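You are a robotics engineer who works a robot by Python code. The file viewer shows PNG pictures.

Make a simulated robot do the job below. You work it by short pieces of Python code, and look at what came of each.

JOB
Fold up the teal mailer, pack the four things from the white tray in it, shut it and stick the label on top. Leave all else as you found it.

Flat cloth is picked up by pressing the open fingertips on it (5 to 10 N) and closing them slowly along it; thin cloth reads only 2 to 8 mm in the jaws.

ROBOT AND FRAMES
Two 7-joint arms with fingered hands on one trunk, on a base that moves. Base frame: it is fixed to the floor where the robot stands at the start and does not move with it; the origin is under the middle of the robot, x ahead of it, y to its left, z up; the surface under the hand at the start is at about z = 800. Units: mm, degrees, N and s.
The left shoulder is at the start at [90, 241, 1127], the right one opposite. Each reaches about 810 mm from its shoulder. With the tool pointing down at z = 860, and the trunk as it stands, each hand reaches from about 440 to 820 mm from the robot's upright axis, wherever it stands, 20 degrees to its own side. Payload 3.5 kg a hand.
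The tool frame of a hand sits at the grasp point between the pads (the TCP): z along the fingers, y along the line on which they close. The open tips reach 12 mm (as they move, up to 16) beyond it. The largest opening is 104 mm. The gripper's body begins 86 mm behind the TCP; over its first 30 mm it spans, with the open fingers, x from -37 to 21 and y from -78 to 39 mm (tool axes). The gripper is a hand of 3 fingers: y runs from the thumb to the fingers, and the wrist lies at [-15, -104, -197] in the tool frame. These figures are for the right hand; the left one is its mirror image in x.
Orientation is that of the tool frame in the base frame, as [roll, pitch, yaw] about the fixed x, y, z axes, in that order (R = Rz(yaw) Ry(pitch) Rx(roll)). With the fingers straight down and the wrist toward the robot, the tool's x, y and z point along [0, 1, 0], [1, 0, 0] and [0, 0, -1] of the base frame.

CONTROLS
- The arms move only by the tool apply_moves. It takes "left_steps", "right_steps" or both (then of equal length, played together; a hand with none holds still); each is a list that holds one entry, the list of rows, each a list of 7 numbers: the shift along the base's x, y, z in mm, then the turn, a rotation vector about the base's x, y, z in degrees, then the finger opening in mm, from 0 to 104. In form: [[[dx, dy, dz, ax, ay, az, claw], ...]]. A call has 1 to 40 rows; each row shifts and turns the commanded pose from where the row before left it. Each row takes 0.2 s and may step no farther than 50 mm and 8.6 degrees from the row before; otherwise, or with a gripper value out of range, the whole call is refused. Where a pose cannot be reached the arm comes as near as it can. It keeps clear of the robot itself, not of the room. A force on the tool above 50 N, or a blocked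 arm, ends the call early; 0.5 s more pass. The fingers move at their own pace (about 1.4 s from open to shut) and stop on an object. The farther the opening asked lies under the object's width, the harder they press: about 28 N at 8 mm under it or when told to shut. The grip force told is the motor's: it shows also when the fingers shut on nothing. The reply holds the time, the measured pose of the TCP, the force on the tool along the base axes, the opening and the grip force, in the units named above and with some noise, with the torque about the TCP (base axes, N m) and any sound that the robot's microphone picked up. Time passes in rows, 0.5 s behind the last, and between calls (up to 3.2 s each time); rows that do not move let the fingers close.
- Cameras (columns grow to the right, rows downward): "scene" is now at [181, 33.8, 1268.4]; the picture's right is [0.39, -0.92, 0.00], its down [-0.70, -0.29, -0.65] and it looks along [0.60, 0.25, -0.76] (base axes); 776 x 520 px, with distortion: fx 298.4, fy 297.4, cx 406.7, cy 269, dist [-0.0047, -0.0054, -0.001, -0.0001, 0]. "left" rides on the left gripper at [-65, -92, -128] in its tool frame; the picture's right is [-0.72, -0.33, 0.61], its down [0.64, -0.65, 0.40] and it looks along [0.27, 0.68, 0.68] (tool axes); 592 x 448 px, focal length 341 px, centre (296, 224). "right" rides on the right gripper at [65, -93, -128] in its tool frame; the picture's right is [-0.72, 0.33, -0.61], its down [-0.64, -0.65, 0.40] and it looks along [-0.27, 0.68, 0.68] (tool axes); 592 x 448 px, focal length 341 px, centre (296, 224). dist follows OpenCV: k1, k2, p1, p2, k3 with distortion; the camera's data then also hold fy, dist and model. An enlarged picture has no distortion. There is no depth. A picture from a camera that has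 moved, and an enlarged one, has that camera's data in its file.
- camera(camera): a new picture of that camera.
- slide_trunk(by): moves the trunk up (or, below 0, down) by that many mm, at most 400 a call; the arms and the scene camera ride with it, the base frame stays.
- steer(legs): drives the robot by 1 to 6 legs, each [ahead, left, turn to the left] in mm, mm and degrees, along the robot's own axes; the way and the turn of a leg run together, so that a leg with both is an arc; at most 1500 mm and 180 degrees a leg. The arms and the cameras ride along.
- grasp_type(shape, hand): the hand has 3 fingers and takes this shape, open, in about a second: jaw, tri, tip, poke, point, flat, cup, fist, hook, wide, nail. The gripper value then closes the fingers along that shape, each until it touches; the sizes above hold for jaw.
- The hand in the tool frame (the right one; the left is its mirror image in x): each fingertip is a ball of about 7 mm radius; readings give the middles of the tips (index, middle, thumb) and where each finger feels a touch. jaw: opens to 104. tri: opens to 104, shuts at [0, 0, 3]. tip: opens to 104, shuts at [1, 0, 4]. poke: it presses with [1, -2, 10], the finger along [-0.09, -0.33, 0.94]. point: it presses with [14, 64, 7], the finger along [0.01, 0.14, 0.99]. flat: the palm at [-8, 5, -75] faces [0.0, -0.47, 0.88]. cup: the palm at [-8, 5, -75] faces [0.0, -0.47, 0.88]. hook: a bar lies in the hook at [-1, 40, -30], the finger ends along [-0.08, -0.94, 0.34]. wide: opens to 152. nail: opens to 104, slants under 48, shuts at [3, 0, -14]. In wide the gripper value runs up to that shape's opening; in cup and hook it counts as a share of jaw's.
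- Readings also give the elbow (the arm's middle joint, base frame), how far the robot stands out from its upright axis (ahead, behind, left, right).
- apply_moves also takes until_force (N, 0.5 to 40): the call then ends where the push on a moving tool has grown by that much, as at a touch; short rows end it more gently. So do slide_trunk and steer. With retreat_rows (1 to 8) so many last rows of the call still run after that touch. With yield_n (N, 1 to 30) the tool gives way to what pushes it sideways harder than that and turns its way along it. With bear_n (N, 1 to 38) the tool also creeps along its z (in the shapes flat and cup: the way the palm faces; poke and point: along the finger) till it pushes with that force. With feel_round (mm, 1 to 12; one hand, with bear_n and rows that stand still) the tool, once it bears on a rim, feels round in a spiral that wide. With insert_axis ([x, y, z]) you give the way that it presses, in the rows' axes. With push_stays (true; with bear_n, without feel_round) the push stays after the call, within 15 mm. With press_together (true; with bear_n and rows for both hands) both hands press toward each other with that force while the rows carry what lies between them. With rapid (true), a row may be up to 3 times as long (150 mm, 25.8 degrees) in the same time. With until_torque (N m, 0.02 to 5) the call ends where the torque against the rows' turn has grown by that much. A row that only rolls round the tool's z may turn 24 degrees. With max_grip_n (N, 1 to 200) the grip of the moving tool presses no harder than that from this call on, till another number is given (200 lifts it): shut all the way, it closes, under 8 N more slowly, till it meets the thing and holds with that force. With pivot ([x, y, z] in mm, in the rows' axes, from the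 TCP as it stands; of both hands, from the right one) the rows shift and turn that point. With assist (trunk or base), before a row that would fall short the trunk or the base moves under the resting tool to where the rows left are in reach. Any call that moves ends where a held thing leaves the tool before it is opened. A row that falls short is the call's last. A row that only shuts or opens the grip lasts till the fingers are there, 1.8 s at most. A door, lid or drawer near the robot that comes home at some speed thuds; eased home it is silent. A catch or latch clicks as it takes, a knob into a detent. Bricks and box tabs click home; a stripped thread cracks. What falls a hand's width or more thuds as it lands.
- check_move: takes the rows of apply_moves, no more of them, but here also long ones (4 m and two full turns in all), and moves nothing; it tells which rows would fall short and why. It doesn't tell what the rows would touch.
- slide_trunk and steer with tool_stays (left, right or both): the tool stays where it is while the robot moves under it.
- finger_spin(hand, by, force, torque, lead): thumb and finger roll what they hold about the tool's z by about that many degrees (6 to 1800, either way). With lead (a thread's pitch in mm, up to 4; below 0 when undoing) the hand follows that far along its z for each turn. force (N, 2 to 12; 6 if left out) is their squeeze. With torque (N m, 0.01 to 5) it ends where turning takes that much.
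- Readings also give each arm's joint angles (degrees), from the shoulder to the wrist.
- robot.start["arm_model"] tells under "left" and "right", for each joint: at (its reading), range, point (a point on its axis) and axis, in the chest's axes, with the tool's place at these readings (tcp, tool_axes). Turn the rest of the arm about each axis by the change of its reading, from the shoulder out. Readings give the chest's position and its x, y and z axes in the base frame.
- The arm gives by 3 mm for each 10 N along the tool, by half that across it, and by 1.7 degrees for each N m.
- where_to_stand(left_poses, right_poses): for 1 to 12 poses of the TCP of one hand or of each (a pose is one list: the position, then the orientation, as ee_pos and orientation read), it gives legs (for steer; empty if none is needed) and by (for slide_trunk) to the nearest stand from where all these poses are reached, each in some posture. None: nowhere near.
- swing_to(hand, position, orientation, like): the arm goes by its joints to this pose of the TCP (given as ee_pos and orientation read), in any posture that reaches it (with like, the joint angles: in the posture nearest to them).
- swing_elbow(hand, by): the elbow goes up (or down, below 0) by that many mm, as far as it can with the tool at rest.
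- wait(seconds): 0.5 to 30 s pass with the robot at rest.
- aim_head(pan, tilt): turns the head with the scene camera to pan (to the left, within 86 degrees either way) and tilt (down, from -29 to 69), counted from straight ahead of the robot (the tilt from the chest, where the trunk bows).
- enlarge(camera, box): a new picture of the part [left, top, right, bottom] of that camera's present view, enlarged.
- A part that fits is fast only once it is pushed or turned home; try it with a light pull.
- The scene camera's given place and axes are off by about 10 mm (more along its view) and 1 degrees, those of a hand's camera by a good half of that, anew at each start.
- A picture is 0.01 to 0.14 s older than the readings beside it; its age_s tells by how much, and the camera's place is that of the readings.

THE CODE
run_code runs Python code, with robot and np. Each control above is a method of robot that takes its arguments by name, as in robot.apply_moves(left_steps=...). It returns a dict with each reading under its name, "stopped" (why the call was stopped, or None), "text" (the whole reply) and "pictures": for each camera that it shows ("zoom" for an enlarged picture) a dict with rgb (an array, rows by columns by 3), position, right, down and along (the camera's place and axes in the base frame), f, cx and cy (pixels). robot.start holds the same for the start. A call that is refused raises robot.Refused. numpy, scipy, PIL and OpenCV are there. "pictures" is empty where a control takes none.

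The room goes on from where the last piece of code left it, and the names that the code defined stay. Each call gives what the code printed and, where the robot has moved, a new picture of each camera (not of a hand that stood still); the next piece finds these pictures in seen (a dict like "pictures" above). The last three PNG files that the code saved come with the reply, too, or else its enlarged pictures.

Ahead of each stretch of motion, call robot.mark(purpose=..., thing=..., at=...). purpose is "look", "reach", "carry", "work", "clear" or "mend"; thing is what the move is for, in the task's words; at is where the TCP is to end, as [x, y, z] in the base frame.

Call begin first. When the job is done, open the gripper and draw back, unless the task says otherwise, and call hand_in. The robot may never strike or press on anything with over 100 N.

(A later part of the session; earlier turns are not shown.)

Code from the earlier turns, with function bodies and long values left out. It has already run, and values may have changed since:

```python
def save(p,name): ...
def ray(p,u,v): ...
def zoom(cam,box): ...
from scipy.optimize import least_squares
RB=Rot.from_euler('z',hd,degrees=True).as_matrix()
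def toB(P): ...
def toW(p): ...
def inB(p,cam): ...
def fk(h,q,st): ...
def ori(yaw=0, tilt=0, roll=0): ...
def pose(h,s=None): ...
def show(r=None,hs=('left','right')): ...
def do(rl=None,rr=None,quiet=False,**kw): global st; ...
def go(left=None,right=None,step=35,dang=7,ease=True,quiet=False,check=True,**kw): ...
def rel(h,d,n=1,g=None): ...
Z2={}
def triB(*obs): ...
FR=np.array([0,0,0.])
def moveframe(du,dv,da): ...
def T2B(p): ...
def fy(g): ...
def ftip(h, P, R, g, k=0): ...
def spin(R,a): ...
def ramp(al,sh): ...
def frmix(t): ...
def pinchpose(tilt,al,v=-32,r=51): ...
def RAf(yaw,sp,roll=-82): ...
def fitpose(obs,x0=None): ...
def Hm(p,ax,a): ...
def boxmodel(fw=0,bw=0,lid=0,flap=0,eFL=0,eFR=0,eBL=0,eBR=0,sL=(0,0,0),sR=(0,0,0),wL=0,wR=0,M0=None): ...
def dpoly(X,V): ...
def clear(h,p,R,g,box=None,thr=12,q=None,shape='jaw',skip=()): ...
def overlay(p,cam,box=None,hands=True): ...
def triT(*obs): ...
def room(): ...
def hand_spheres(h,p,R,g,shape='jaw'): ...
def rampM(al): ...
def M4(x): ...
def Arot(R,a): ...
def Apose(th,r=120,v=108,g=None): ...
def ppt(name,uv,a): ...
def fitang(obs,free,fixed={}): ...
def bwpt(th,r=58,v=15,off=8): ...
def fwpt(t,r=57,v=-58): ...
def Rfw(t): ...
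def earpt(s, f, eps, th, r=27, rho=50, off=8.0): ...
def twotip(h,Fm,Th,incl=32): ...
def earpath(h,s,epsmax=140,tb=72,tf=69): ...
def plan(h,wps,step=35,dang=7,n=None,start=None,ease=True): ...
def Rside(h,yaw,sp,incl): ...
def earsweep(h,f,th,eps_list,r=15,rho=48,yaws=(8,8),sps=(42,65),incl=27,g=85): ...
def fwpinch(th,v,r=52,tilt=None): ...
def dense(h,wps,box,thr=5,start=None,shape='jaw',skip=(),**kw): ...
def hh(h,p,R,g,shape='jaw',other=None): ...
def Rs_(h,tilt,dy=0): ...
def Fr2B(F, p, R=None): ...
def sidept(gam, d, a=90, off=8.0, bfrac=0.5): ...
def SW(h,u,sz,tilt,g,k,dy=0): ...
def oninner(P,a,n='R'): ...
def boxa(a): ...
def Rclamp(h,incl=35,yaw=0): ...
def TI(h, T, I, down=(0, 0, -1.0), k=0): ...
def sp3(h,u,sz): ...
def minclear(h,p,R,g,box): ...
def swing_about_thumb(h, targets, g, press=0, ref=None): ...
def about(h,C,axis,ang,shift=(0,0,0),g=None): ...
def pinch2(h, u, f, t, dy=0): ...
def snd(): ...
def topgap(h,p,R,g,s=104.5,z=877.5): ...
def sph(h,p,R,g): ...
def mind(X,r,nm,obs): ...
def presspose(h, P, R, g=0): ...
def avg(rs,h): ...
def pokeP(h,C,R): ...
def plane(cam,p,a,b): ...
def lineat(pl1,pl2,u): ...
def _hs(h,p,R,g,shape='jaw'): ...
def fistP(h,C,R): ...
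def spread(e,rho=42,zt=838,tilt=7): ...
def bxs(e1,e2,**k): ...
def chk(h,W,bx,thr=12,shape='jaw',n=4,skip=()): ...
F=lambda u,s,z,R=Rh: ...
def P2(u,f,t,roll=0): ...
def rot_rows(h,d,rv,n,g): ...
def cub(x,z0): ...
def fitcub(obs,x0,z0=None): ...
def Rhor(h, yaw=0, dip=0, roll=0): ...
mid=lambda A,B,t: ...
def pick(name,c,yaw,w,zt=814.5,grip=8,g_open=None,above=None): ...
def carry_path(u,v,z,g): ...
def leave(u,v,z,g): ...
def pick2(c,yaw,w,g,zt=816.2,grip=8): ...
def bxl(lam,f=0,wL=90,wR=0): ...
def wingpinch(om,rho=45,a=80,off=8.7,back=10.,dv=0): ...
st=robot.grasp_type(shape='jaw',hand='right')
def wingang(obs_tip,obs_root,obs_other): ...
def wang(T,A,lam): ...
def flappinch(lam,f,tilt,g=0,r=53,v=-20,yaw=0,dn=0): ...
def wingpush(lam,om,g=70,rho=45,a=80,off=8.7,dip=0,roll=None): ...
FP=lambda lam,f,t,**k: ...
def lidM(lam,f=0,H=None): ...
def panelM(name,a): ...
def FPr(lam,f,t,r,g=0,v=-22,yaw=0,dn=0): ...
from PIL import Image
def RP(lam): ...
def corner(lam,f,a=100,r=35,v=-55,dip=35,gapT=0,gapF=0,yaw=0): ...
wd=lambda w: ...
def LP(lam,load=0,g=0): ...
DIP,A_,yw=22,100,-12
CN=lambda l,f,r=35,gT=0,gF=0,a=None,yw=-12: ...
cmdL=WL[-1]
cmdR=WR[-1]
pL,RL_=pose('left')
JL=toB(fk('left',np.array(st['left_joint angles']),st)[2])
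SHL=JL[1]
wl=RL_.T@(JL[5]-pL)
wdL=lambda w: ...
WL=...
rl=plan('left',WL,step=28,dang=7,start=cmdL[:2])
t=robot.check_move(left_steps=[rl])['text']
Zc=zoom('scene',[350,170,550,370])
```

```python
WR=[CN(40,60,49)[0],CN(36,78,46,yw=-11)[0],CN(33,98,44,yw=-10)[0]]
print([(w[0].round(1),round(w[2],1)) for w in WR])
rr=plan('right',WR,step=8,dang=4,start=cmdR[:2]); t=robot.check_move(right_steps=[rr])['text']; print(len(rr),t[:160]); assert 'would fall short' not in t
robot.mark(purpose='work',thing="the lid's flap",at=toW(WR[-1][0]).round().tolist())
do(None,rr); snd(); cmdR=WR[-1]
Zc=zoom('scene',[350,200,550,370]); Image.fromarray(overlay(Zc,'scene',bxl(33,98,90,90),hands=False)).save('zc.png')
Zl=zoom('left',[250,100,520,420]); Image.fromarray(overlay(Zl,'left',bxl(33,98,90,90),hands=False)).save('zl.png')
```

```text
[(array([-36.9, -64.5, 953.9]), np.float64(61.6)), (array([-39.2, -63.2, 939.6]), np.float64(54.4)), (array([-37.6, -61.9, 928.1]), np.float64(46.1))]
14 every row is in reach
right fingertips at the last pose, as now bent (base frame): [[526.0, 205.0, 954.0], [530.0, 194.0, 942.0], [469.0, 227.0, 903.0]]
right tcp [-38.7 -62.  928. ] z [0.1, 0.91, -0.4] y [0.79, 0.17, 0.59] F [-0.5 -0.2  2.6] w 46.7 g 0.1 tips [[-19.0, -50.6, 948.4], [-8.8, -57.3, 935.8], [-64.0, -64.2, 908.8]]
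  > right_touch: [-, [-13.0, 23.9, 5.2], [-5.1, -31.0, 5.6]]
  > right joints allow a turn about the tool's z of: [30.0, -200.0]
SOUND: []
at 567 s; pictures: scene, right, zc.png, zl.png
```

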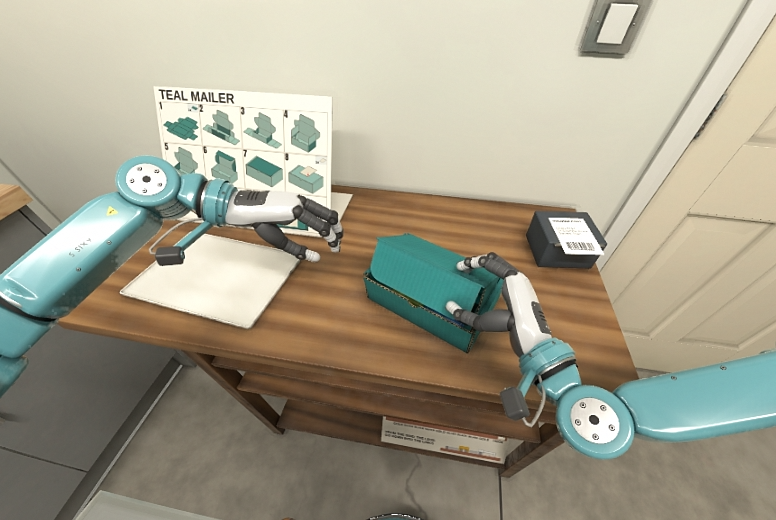

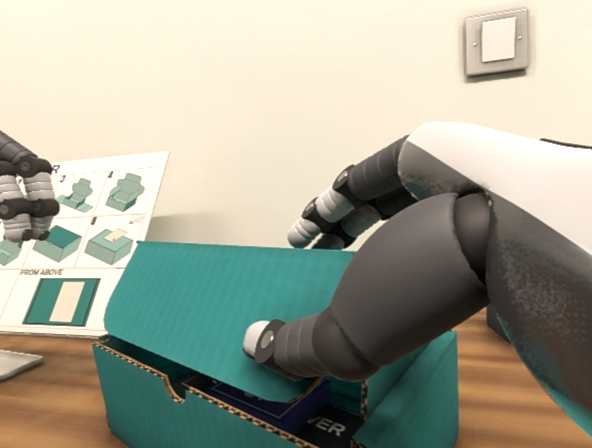

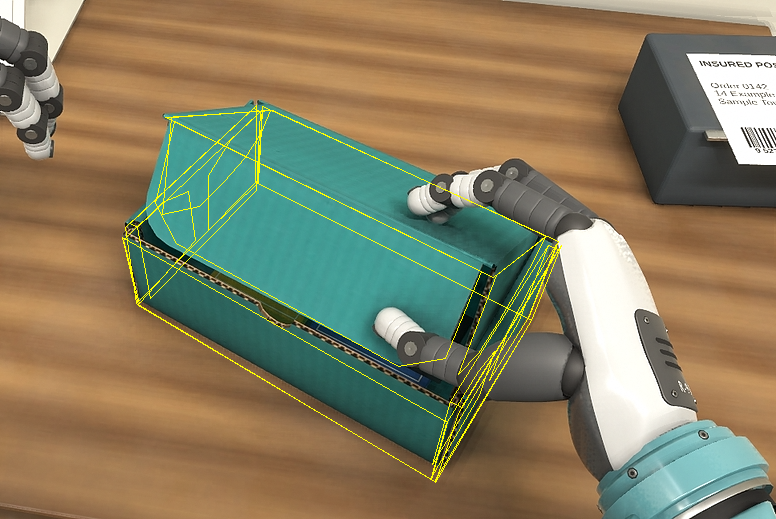

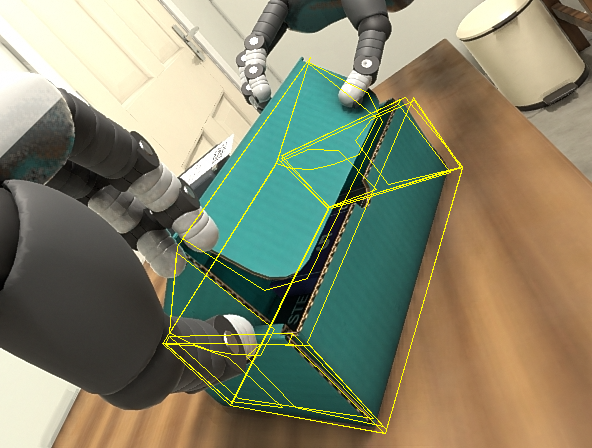

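```python
save(Zc,'zc.png'); save(Zl,'zl.png'); Zr=zoom('right',[70,220,400,448]); save(Zr,'zr.png')
```

```text
at 567 s; pictures: zc.png, zl.png, zr.png
```

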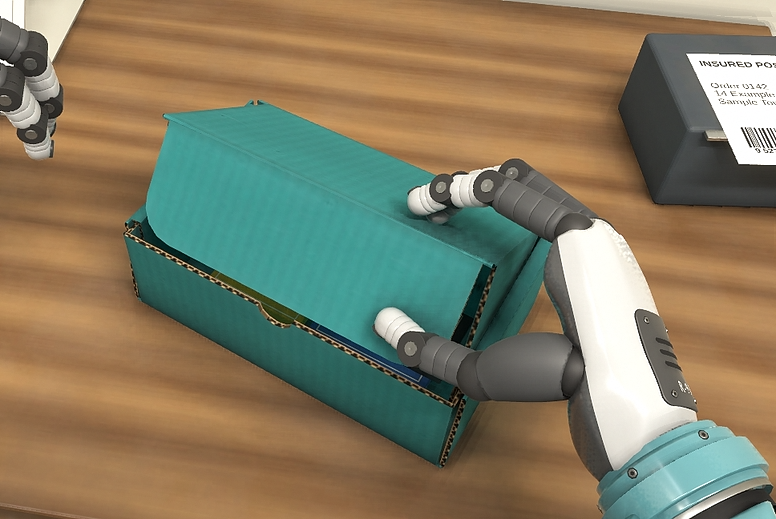

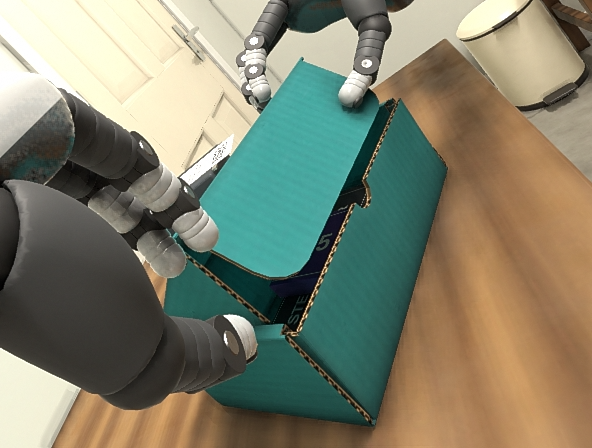

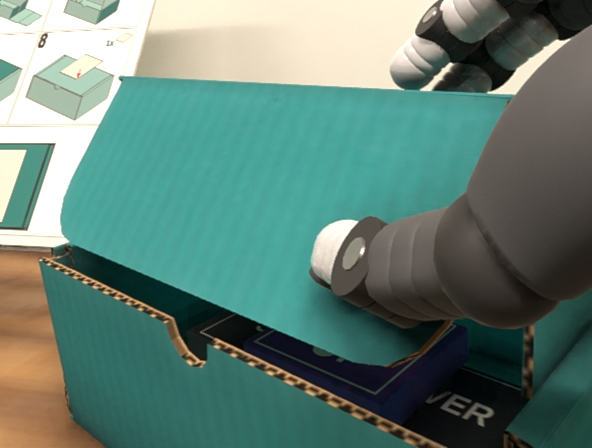

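```python
print('FL top',triB(('scene',Zc,125,234),('left',Zl,296,333),('right',Zr,41,260)))
print('FR top',triB(('scene',Zc,453,404),('left',Zl,398,100)))
print('FL bot',triB(('scene',Zc,141,301),('left',Zl,374,424),('right',Zr,73,418)))
print('FR bot',triB(('scene',Zc,441,466),('left',Zl,447,169)))
print('lid L',triB(('scene',Zc,164,115),('right',Zr,121,77)))
print('lid R',triB(('scene',Zc,494,266),('left',Zl,303,58),('right',Zr,513,97)))
obs=[('front',(-140,105.6),('scene',Zc,125,234)),('front',(-140,105.6),('left',Zl,296,333)),('front',(-140,105.6),('right',Zr,41,260)),
('front',(-140,-105.6),('scene',Zc,453,404)),('front',(-140,-105.6),('left',Zl,398,100)),
('front',(-68,105.6),('scene',Zc,141,301)),('front',(-68,105.6),('left',Zl,374,424)),('front',(-68,-105.6),('scene',Zc,441,466)),('front',(-68,-105.6),('left',Zl,447,169)),
('lid',(269,98),('scene',Zc,164,115)),('lid',(269,98),('right',Zr,121,77)),('lid',(269,-98),('scene',Zc,494,266)),('lid',(269,-98),('left',Zl,303,58)),('lid',(269,-98),('right',Zr,513,97)),('lid',(140,98),('scene',Zc,252,102))]
fa=fitang(obs,dict(du=0,dv=0,yaw=0,fw=85,lid=60,dz=0,pit=0,rol=0),dict(bw=87))
```

```text
FL top (array([-72.4, 104.2, 876. ]), [0.6, 2.5, 1.9])
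FR top (array([ -65.4, -104.2,  876.4]), [0.4, 0.4])
FL bot (array([-65.3, 105.8, 803.5]), [0.8, 2.2, 1.5])
FR bot (array([ -58.2, -107.1,  803.4]), [0.5, 0.5])
lid L (array([-37.4,  98. , 945.2]), [0.1, 0.1])
lid R (array([-33. , -95.3, 945.9]), [0.9, 0.0, 0.9])
{'du': 5.2, 'dv': 2.1, 'yaw': 1.9, 'fw': 86.0, 'lid': 60.5, 'dz': 4.3, 'pit': -1.1, 'rol': -0.2} res [1.  3.3 1.9 1.3 0.9 0.6 2.7 1.8 0.3 1.4 1.2 0.8 0.5 2.7 9.8]
at 567 s; pictures: none, as the robot has not moved
```

```python
cW=[toW(cmdR[0]),RB@cmdR[1],cmdR[2]]
moveframe(5.0,0.5,1.9)
cmdR=(toB(cW[0]),RB.T@cW[1],cW[2])
def linefit(obs,x0):
    # a line along v at (u,z), seen as pixels in several pictures
    def f(x):
        r=[]
        for c,p,px,py in obs:
            q=inB(p,c); o,d=ray(q,px,py); d2=np.array([d[0],d[2]]); d2/=np.linalg.norm(d2); w=x-np.array([o[0],o[2]]); r.append(d2[0]*w[1]-d2[1]*w[0])
        return r
    s=least_squares(f,x0); return s.x.round(1),np.round(s.fun,1)
print('flap edge',linefit([('left',Zl,302,268),('left',Zl,340,190),('scene',Zc,185,252),('scene',Zc,300,314),('scene',Zc,390,361),('right',Zr,100,257),('right',Zr,350,357)],[-70,885]))
print('wall top',linefit([('left',Zl,302,322),('left',Zl,390,118),('scene',Zc,150,247),('scene',Zc,430,393),('right',Zr,100,286),('right',Zr,400,432)],[-70,875]))
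print('crease',linefit([('left',Zl,303,59),('left',Zl,240,148),('scene',Zc,167,116),('scene',Zc,492,266),('right',Zr,125,78),('right',Zr,505,97)],[-40,945]))
show(st,('right',))
```

```text
frame [-39.3   6.9 -23.6]
flap edge (array([-79.5, 893.2]), array([-1.7, -0.7, -1.2,  0.1,  0.3,  2.1,  1. ]))
wall top (array([-77.2, 879.3]), array([-1.3, -0.4, -0.3, -0.4,  1.1,  1.3]))
crease (array([-39.5, 945.2]), array([ 0.2, -0.5, -0.6,  0.7,  0.2,  0. ]))
right tcp [-45.7 -61.  928. ] z [0.13, 0.91, -0.4] y [0.79, 0.15, 0.59] F [-0.5 -0.2  2.6] w 46.7 g 0.1 tips [[-25.6, -50.2, 948.4], [-15.7, -57.3, 935.8], [-71.1, -62.4, 908.8]]
  > right_touch: [-, [-13.0, 23.9, 5.2], [-5.1, -31.0, 5.6]]
  > right joints allow a turn about the tool's z of: [30.0, -200.0]
at 567 s; pictures: none, as the robot has not moved
```

```python
HB=(69.5,875.0)
A_=103
def CN2(l,f,r,yw=-11.5,gF=-0.5,gT=0): return corner(l,f,a=A_,r=r,v=-56,dip=DIP,gapT=gT,gapF=gF,yaw=yw)
print(cmdR[0],CN2(32,91,47))
WR=[CN2(32,100,46)[0],CN2(30.5,109,44)[0]]
print([(w[0].round(1),round(w[2],1)) for w in WR], clear('right',*WR[-1],bxl(30.5,109,90,90),thr=10))
rr=plan('right',WR,step=4,dang=3,start=cmdR[:2]); t=robot.check_move(right_steps=[rr])['text']; print(len(rr),[round(r[6],1) for r in rr],t[:60]); assert 'would fall short' not in t
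```

```text
[-44.7 -60.9 928.1] ((array([-45.7, -62. , 927.3]), array([[-0.6,  0.8,  0.1],
       [ 0.4,  0.2,  0.9],
       [ 0.7,  0.6, -0.4]]), np.float64(49.25406977526726)), array([-36.4,  49.3]))
[(array([-43.1, -61.6, 925.1]), np.float64(45.4)), (array([-41.4, -61.1, 921. ]), np.float64(40.4))] {'lid:idx0': 2, 'lid:mid0': 1, 'flap:idx0': 4, 'flap:thumb0': 2}
6 [45.9, 45.6, 45.1, 43.2, 41.6, 40.4] every row is in reach
right fingertips at the last pose, as
at 567 s; pictures: scene
```

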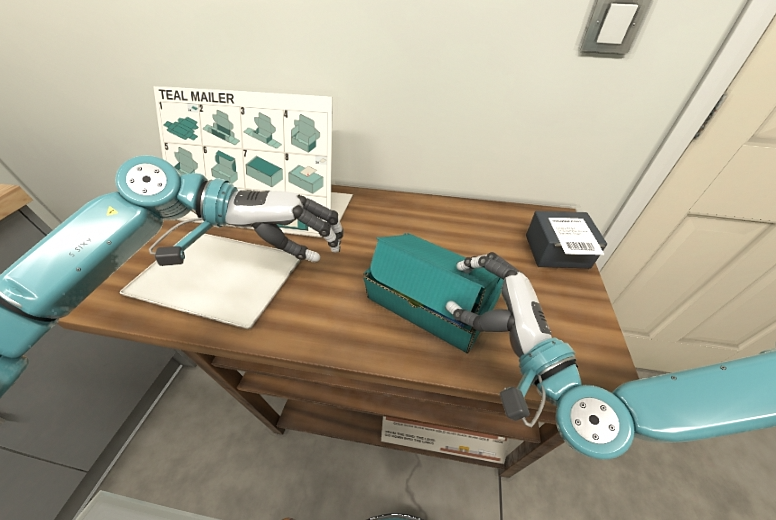

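```python
WR=[CN2(32,99,46,gT=-2.5)[0],CN2(31,107,44,gT=-2.5)[0]]
print([(w[0].round(1),round(w[2],1)) for w in WR])
rr=plan('right',WR,step=4,dang=3,n=5,start=cmdR[:2]); t=robot.check_move(right_steps=[rr])['text']; assert 'would fall short' not in t
robot.mark(purpose='work',thing="the lid's flap",at=toW(WR[-1][0]).round().tolist())
do(None,rr); snd(); cmdR=WR[-1]
Zc=zoom('scene',[350,200,550,370]); Image.fromarray(overlay(Zc,'scene',bxl(31,107,90,90),hands=False)).save('zc.png')
Zl=zoom('left',[250,100,520,420]); save(Zl,'zl.png'); Zr=zoom('right',[70,220,400,448]); save(Zr,'zr.png')
```

```text
[(array([-42.4, -61.5, 924.8]), np.float64(44.3)), (array([-40.5, -61. , 922. ]), np.float64(39.6))]
right tcp [-41.6 -60.8 922.3] z [0.17, 0.91, -0.39] y [0.63, 0.2, 0.75] F [-1.3 -0.2  1.1] w 37.0 g 0.0 tips [[-29.7, -49.1, 943.6], [-16.0, -55.4, 935.3], [-58.4, -63.4, 903.3]]
  > right_touch: [-, -, [-3.0, -26.0, 7.6]]
  > right joints allow a turn about the tool's z of: [50.0, -180.0]
SOUND: []
at 569 s; pictures: scene, right, zc.png, zl.png, zr.png
```

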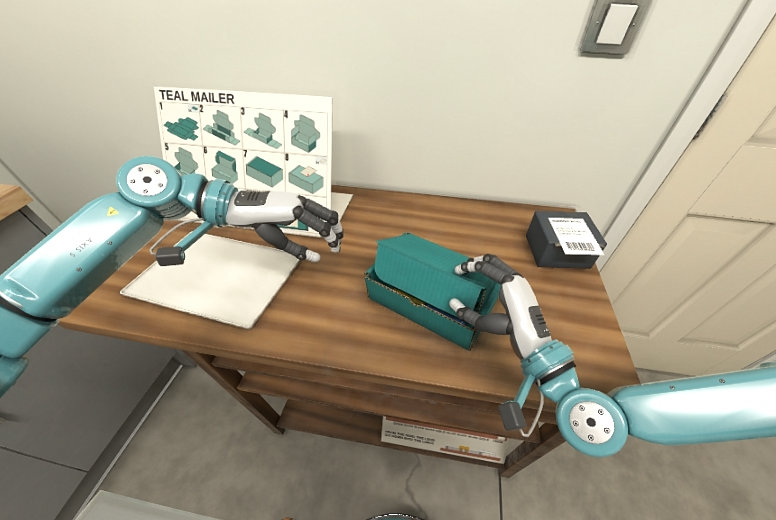

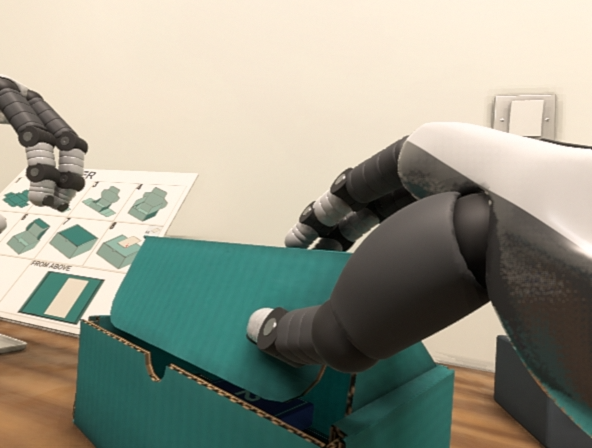

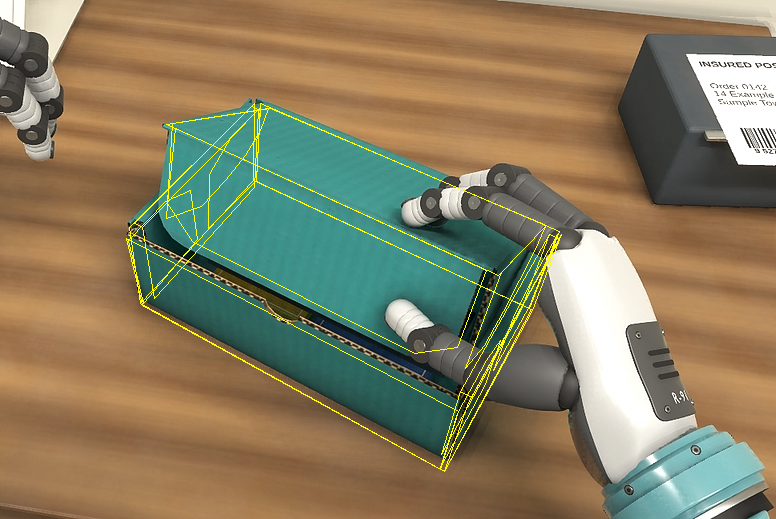

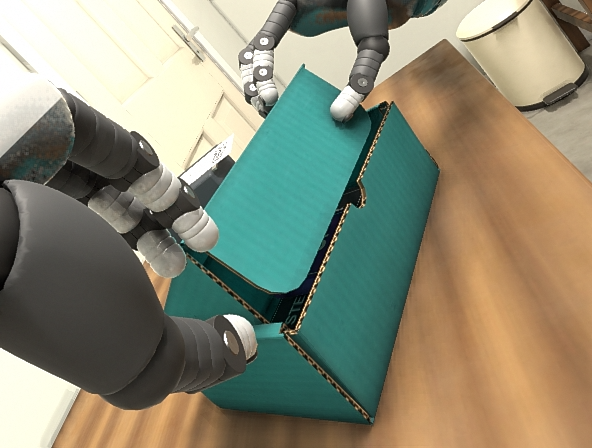

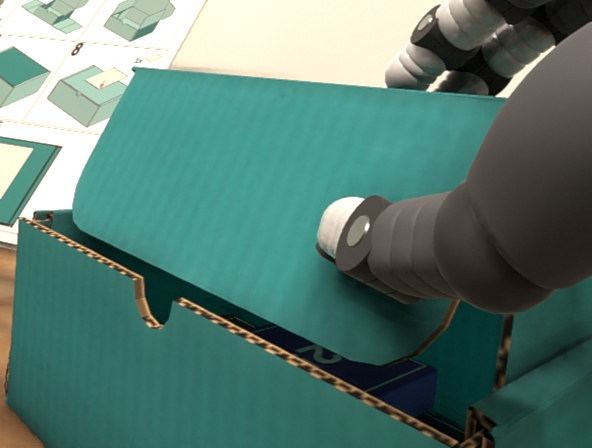

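```python
save(Zc,'zc.png')
obs=[('front',(-140,105.6),('scene',Zc,127,233)),('front',(-140,105.6),('left',Zl,296,332)),('front',(-140,105.6),('right',Zr,21,220)),
('front',(-140,-105.6),('scene',Zc,461,396)),('front',(-140,-105.6),('left',Zl,390,102)),
('front',(-68,105.6),('scene',Zc,143,300)),('front',(-68,105.6),('left',Zl,372,422)),('front',(-68,-105.6),('scene',Zc,447,459)),('front',(-68,-105.6),('left',Zl,438,170)),
('lid',(269,98),('scene',Zc,163,125)),('lid',(269,98),('right',Zr,135,69)),('lid',(269,-98),('scene',Zc,499,273)),('lid',(269,-98),('left',Zl,304,65))]
fa=fitang(obs,dict(du=0,dv=0,yaw=0,fw=85,lid=60,dz=2),dict(bw=89))
cW=[toW(cmdR[0]),RB@cmdR[1],cmdR[2]]
moveframe(fa['du'],0,fa['yaw'])
cmdR=(toB(cW[0]),RB.T@cW[1],cW[2])
print('flap edge',linefit([('left',Zl,300,286),('left',Zl,325,232),('scene',Zc,195,254),('scene',Zc,300,304),('scene',Zc,400,350),('right',Zr,110,253),('right',Zr,340,357)],[-70,885]))
print('wall top',linefit([('left',Zl,302,320),('left',Zl,383,120),('scene',Zc,150,245),('scene',Zc,440,386),('right',Zr,100,261),('right',Zr,400,412)],[-70,875]))
print('crease',linefit([('left',Zl,304,66),('left',Zl,240,160),('scene',Zc,167,126),('scene',Zc,495,272),('right',Zr,140,70),('right',Zr,495,98)],[-40,945]))
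show(st,('right',))
```

```text
{'du': 4.4, 'dv': 2.0, 'yaw': 1.5, 'fw': 84.5, 'lid': 61.3, 'dz': 3.7} res [0.6 1.6 1.8 1.6 1.4 1.  2.3 2.2 0.8 0.3 0.9 1.6 0.2]
frame [-35.3   5.2 -22.1]
flap edge (array([-67.7, 878.5]), array([-2.7, -1.7,  1.1,  0.6, -0.5,  2.8,  0.5]))
wall top (array([-75.7, 877.5]), array([-0.9, -0.8,  0.5, -0. ,  1.4, -0.1]))
crease (array([-44.7, 941.1]), array([ 0.6, -0.6, -1. ,  1. ,  0.8, -0.8]))
right tcp [-47.6 -59.6 922.3] z [0.2, 0.9, -0.39] y [0.63, 0.19, 0.75] F [-1.3 -0.2  1.1] w 37.0 g 0.0 tips [[-35.3, -48.2, 943.6], [-21.9, -54.8, 935.3], [-64.5, -61.7, 903.3]]
  > right_touch: [-, -, [-3.0, -26.0, 7.6]]
  > right joints allow a turn about the tool's z of: [50.0, -180.0]
at 569 s; pictures: zc.png
```

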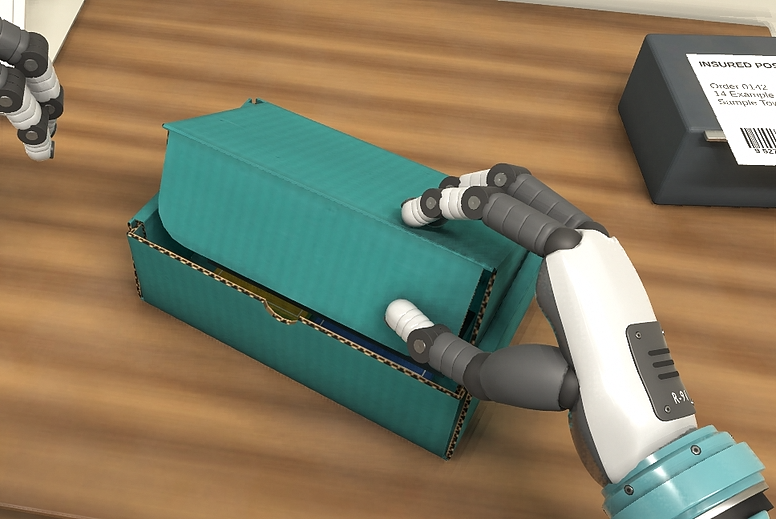

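```python
HB=(68.5,875.0)
p0,R0c,g0=cmdR
w1=(p0+np.array([0.5,0,-5.5]),R0c,g0-1.5); w2=(p0+np.array([0.5,0,-11]),R0c,g0-3.5)
print(clear('right',w2[0]+[-1,0,0],w2[1],34,bxl(24,108,90,90),thr=12))
rr=plan('right',[w1,w2],n=4,start=cmdR[:2],ease=False); t=robot.check_move(right_steps=[rr])['text']; assert 'would fall short' not in t
robot.mark(purpose='work',thing='the lid of the teal mailer',at=toW(w2[0]).round().tolist())
do(None,rr); snd(); cmdR=w2
Zc=zoom('scene',[350,200,550,370]); save(Zc,'zc.png')
Zl=zoom('left',[250,100,520,420]); save(Zl,'zl.png'); Zr=zoom('right',[70,220,400,448]); save(Zr,'zr.png')
```

```text
{'front:thumb1': 7, 'lid:idx0': 2, 'lid:mid0': -2, 'flap:idx0': 4, 'flap:thumb0': 4}
right tcp [-45.2 -60.2 912.5] z [0.2, 0.9, -0.39] y [0.63, 0.19, 0.75] F [-0.9 -1.   2.5] w 32.1 g 2.6 tips [[-35.7, -51.0, 931.4], [-20.2, -56.5, 924.1], [-59.2, -61.3, 897.1]]
  > right_touch: [-, [-11.7, 18.9, 6.1], [-3.1, -19.9, 9.9]]
  > right joints allow a turn about the tool's z of: [60.0, -180.0]
SOUND: []
at 570 s; pictures: scene, right, zc.png, zl.png, zr.png
```

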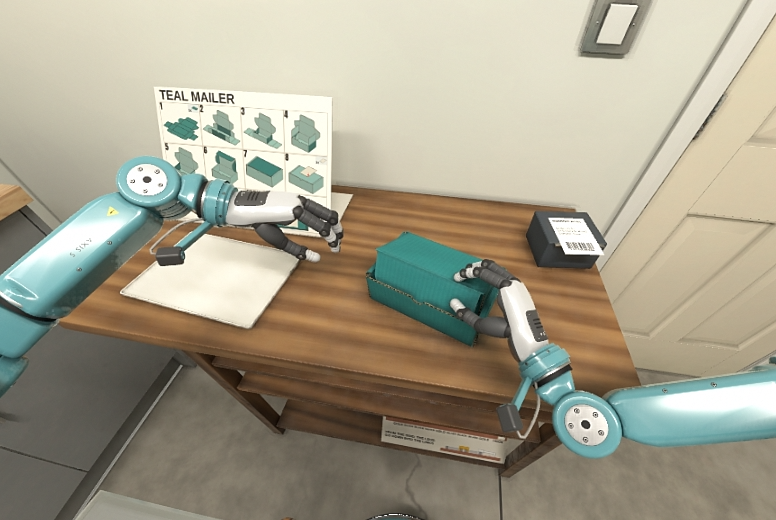

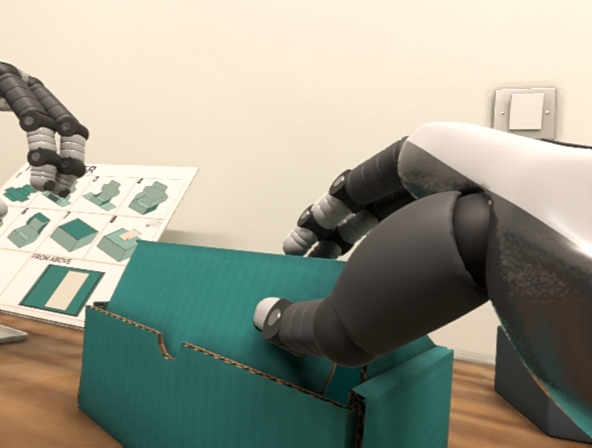

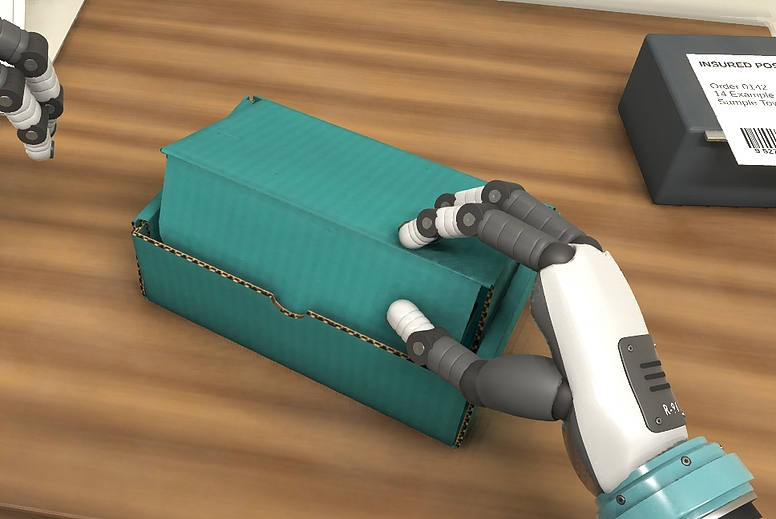

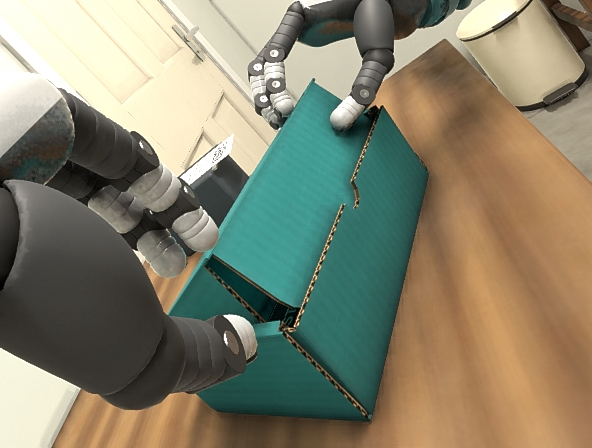

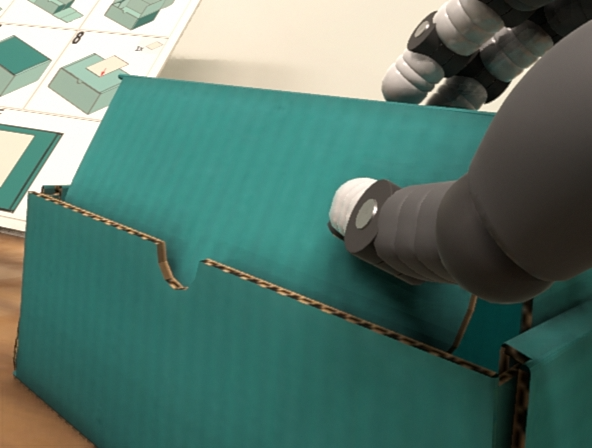

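```python
def reframe(du,dv,da):
    global cmdR
    cW=[toW(cmdR[0]),RB@cmdR[1],cmdR[2]]; moveframe(du,dv,da); cmdR=(toB(cW[0]),RB.T@cW[1],cW[2])
obs=[('front',(-140,105.6),('scene',Zc,132,230)),('front',(-140,105.6),('left',Zl,294,330)),('front',(-140,105.6),('right',Zr,30,194)),
('front',(-140,-105.6),('right',Zr,510,381)),('front',(-140,-105.6),('left',Zl,381,106)),
('front',(-68,105.6),('scene',Zc,147,297)),('front',(-68,105.6),('left',Zl,369,420)),('front',(-68,-105.6),('scene',Zc,457,446)),('front',(-68,-105.6),('left',Zl,428,173)),
('lid',(269,98),('scene',Zc,162,150)),('lid',(269,98),('right',Zr,121,75)),('lid',(269,-98),('scene',Zc,495,287)),('lid',(269,-98),('left',Zl,314,80)),('lid',(269,98),('left',Zl,205,263))]
fa=fitang(obs,dict(du=0,dv=0,yaw=0,fw=85,lid=66,dz=2,bw=88),{})
reframe(fa['du'],0,fa['yaw'])
print('crease',linefit([('left',Zl,314,81),('left',Zl,212,255),('scene',Zc,165,153),('scene',Zc,491,287),('right',Zr,125,76),('right',Zr,490,112)],[-40,945]))
show(st,('right',))
```

```text
{'du': 6.3, 'dv': 2.6, 'yaw': 1.8, 'fw': 84.5, 'lid': 67.9, 'dz': 3.5, 'bw': 89.4} res [0.7 1.4 2.2 2.4 0.4 1.2 2.4 1.8 0.4 0.8 0.4 0.6 0.5 1.1]
frame [-29.4   2.8 -20.3]
crease (array([-52.5, 926.5]), array([ 0.2, -0.4,  0.1, -0.1,  0.5, -0.4]))
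right tcp [-53.4 -58.5 912.5] z [0.22, 0.89, -0.39] y [0.64, 0.17, 0.75] F [-0.9 -0.9  2.5] w 32.1 g 2.6 tips [[-43.6, -49.7, 931.4], [-28.3, -55.6, 924.1], [-67.4, -59.2, 897.1]]
  > right_touch: [-, [-11.7, 18.9, 6.1], [-3.1, -19.9, 9.9]]
  > right joints allow a turn about the tool's z of: [60.0, -180.0]
at 570 s; pictures: none, as the robot has not moved
```

```python
SH=toB(fk('right',np.array(st['right_joint angles']),st)[2])[1]
def lidpress(l,a,roll,g,dip=26,yw=-13,v=-55,gF=0):
    L,_=lidM(l); R=Rhor('right',yw,dip,roll); return (ftip('right',L(a,v,-8.7-gF),R,g,1),R,g)
print(lidpress(22.3,108,-49,33,dip=22,yw=-13), cmdR)
WR=[lidpress(19,106,-36,36,dip=23,yw=-14),lidpress(13,104,-22,40,dip=25,yw=-17),lidpress(6,102,-12,40,dip=28,yw=-19),lidpress(1,101,-8,40,dip=30,yw=-20)]
for w,l,f in zip(WR,(19,13,6,1),(92,90,86,83)): print(w[0].round(1),wd(w)[0],clear('right',*w,bxl(l,f,90,90),thr=10))
rr=plan('right',WR,step=8,dang=5,start=cmdR[:2]); t=robot.check_move(right_steps=[rr])['text']; print(len(rr),t[:200])
```

```text
(array([-52.2, -60. , 914.1]), array([[-0.8,  0.6,  0.1],
       [ 0.4,  0.2,  0.9],
       [ 0.5,  0.7, -0.4]]), 33) (array([-54.2, -58.1, 911. ]), array([[-0.7,  0.6,  0.2],
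       [ 0.4,  0.2,  0.9],
       [ 0.5,  0.8, -0.4]]), np.float64(36.07556313980519))
[-55.7 -60.5 912.7] 307 {'lid:idx0': 9, 'lid:mid0': 2}
[-59.7 -62.  907.8] 298 {'lid:mid0': 2}
[-60.2 -62.3 900.2] 300 {'lid:mid0': 2}
[-60.  -62.4 893.2] 305 {'lid:mid0': 3}
11 every row is in reach
right fingertips at the last pose, as now bent (base frame): [[515.0, 209.0, 899.0], [518.0, 200.0, 885.0], [474.0, 215.0, 891.0]]
at 570 s; pictures: scene
```

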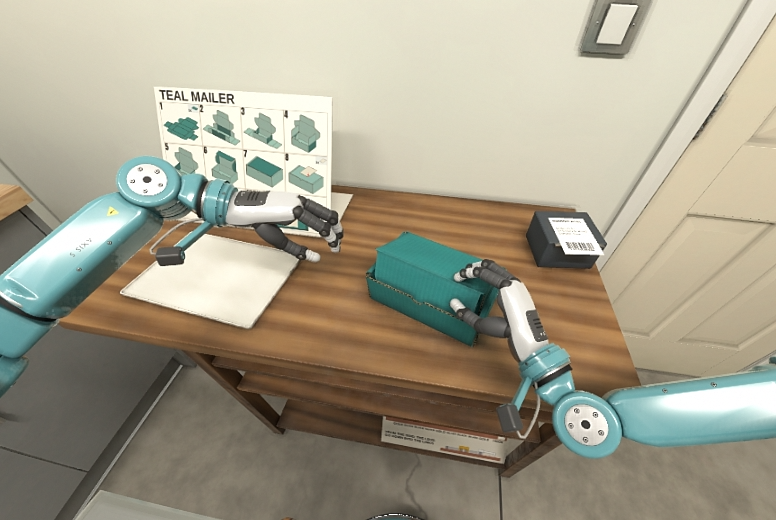

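```python
robot.mark(purpose='work',thing='the lid of the teal mailer',at=toW(WR[-1][0]).round().tolist())
do(None,rr,until_force=10); snd(); cmdR=WR[-1]
Zc=zoom('scene',[350,200,550,370]); save(Zc,'zc.png')
Zl=zoom('left',[250,100,520,420]); save(Zl,'zl.png')
```

```text
right tcp [-59.2 -62.6 894.9] z [-0.22, 0.81, -0.54] y [0.93, 0.34, 0.13] F [1.5 0.5 1.9] w 40.0 g 0.1 tips [[-36.5, -46.9, 901.1], [-32.6, -55.6, 887.2], [-85.7, -70.2, 889.5]]
  > right_touch: [-, [-15.4, 24.3, 11.9], -]
  > right joints allow a turn about the tool's z of: [10.0, -270.0]
SOUND: []
at 573 s; pictures: scene, right, zc.png, zl.png
```

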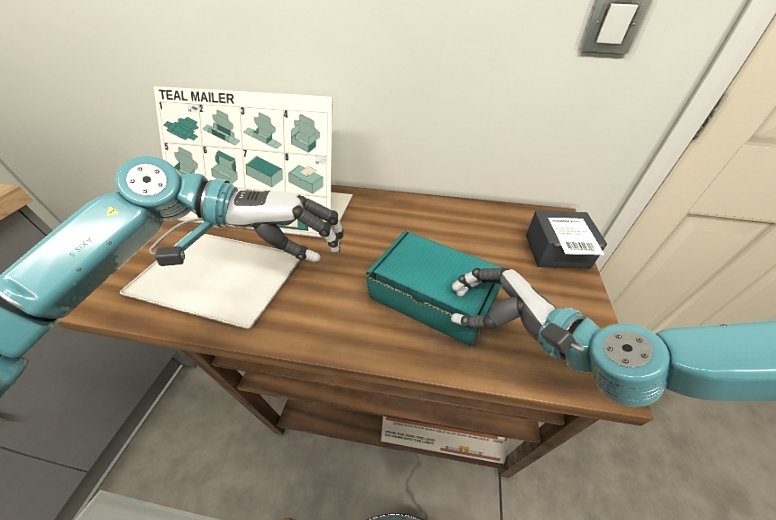

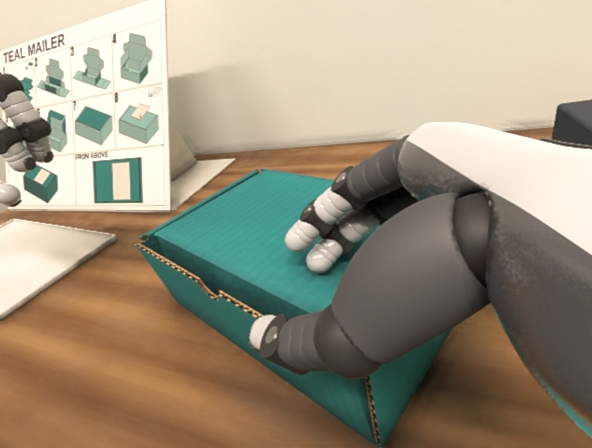

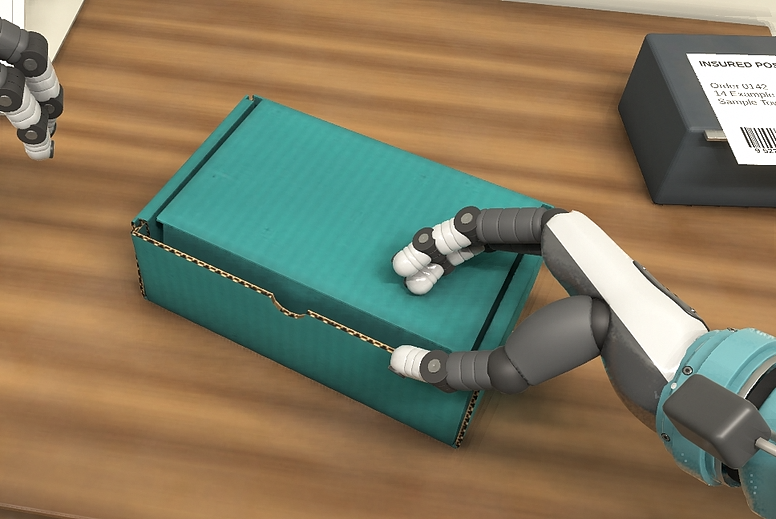

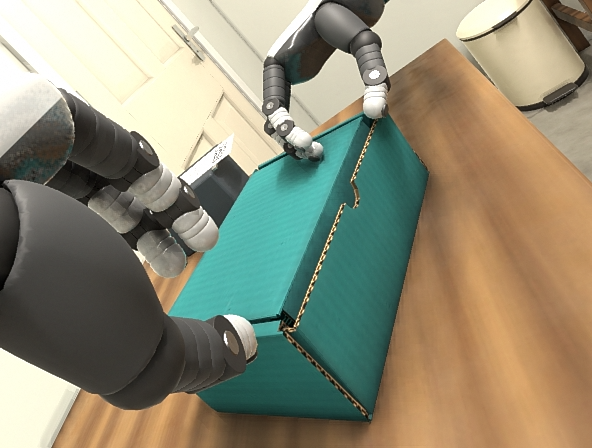

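```python
p0,_=pose('right')
robot.mark(purpose='work',thing='the lid of the teal mailer',at=toW(p0+[0,0,-7]).round().tolist())
do(None,rel('right',[0,0,-9],n=5),until_force=5); snd()
Zc=zoom('scene',[350,200,550,370]); save(Zc,'zc.png')
Zl=zoom('left',[250,100,520,420]); save(Zl,'zl.png')
```

```text
STOPPED: stopped in row 5 (right hand): the force on the tool changed by as much as was asked; the commanded pose now lies on the row's line, as far along as the tool got
right tcp [-61.1 -62.9 887.7] z [-0.22, 0.81, -0.54] y [0.93, 0.35, 0.14] F [-1.1 -0.9  4.5] w 40.2 g 0.0 tips [[-38.5, -47.1, 894.0], [-34.1, -56.8, 879.3], [-87.5, -70.5, 882.1]]
  > right_touch: [-, [-15.8, 23.9, 12.3], -]
  > right joints allow a turn about the tool's z of: [10.0, -270.0]
  > stopped in row 5 (right hand): the force on the tool changed by as much as was asked; the commanded pose now lies on the row's line, as far along as the tool got
SOUND: []
at 574 s; pictures: scene, right, zc.png, zl.png
```

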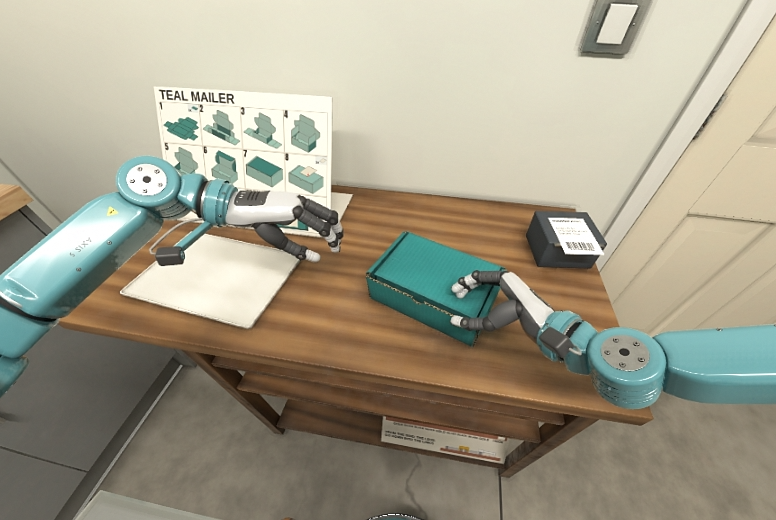

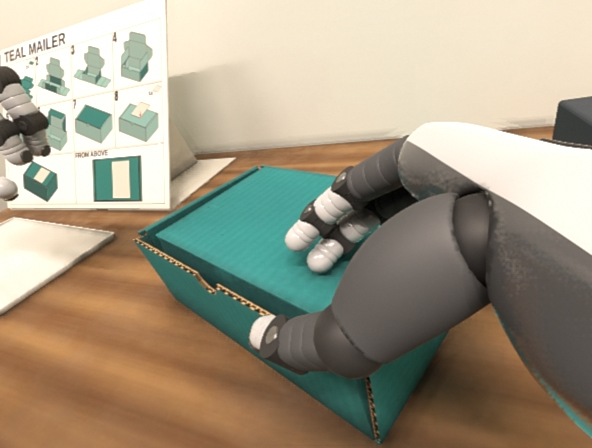

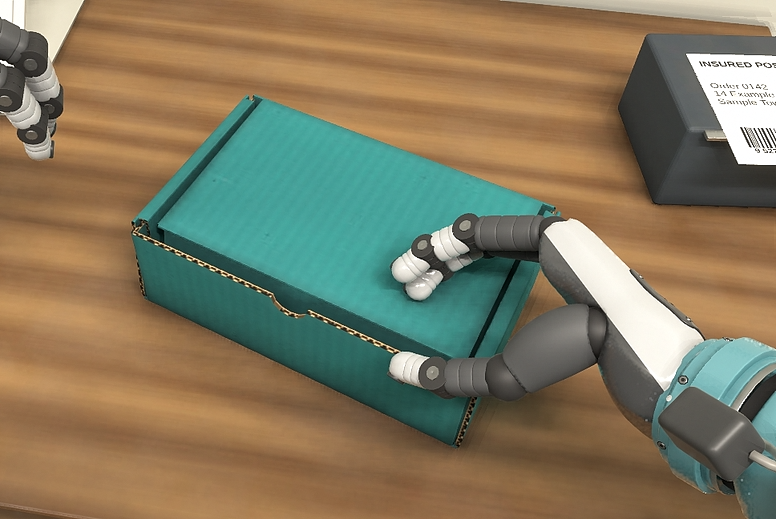

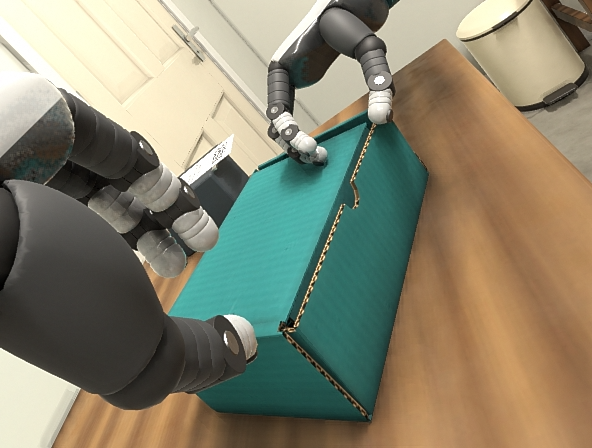

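```python
p0,R0c=pose('right')
robot.mark(purpose='clear',thing='the lid of the teal mailer',at=toW(p0+[0,-3,26]).round().tolist())
go(right=[(p0+[0,0,10],R0c,40),(p0+[0,-3,26],R0c,40)],step=7); snd()
Zc=zoom('scene',[350,200,550,370]); save(Zc,'zc.png')
Zl=zoom('left',[250,100,520,420]); save(Zl,'zl.png'); Zr=zoom('right',[100,150,400,448]); save(Zr,'zr.png')
```

```text
right tcp [-59.9 -64.7 912. ] z [-0.23, 0.81, -0.54] y [0.93, 0.35, 0.13] F [0.3 0.1 0.2] w 41.3 g 0.0 tips [[-37.2, -49.0, 918.1], [-32.6, -57.6, 904.4], [-86.3, -72.3, 906.7]]
  > right joints allow a turn about the tool's z of: [10.0, -30.0]
SOUND: []
at 576 s; pictures: scene, right, zc.png, zl.png, zr.png
```

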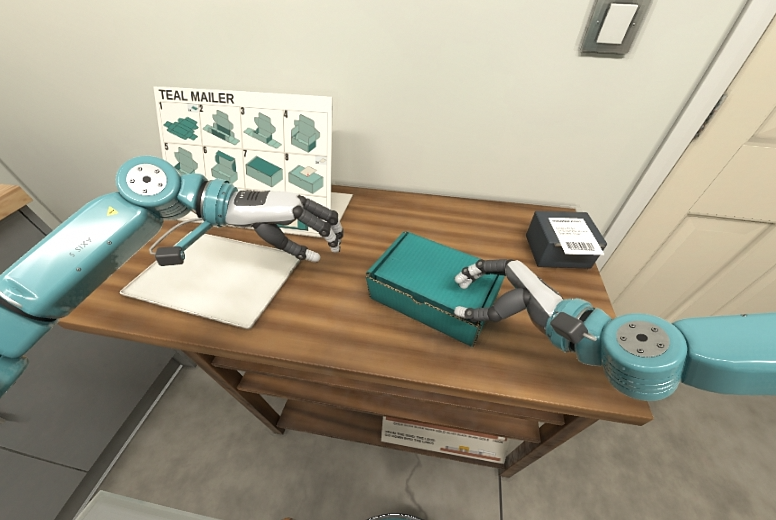

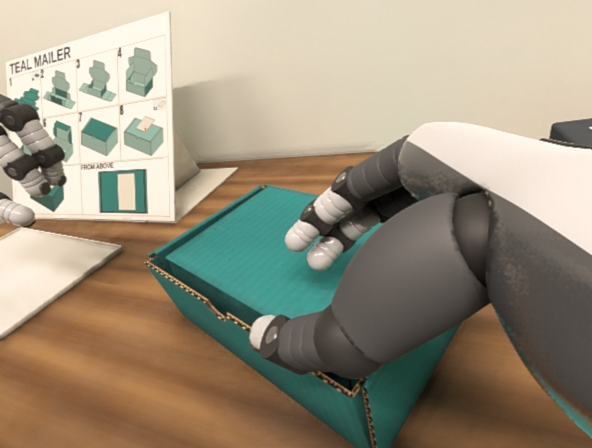

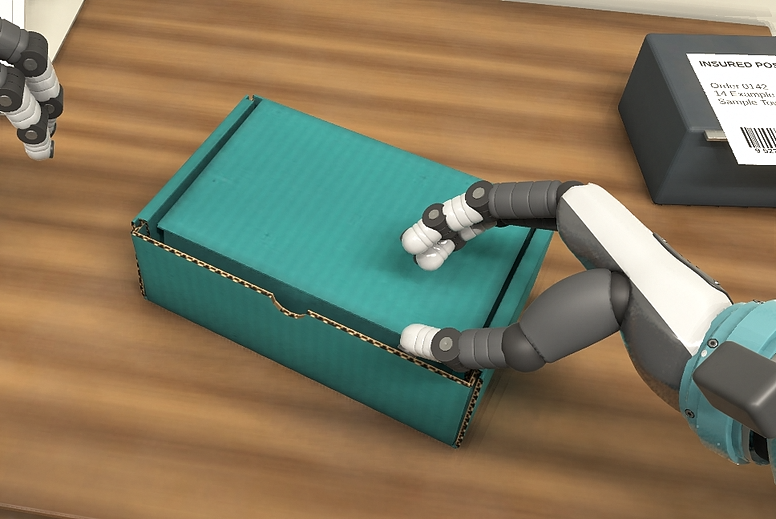

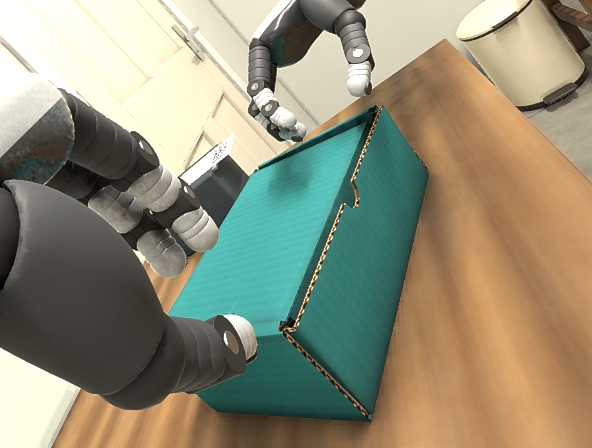

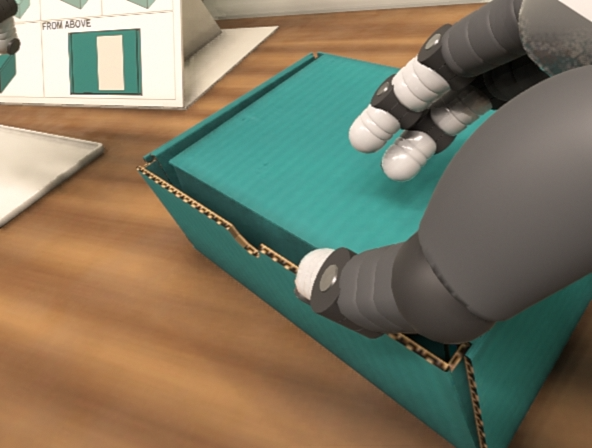

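```python
Zlab=zoom('scene',[515,195,625,280]); save(Zlab,'zlab.png')
Zcard=zoom('right',[10,90,180,225]); save(Zcard,'zcard.png')
save(Z2['card'],'card_old.png')
print(FR, [T2B(np.array([a,b,876.5])).round(1) for a,b in ((60,-236),(69,-310),(179,-295),(171,-220))])
```

```text
[-29.4   2.8 -20.3] [array([ 166.7, -192.9,  876.5]), array([ 200.8, -259.2,  876.5]), array([ 298.8, -207. ,  876.5]), array([ 265.3, -139.4,  876.5])]
at 576 s; pictures: zlab.png, zcard.png, card_old.png
```

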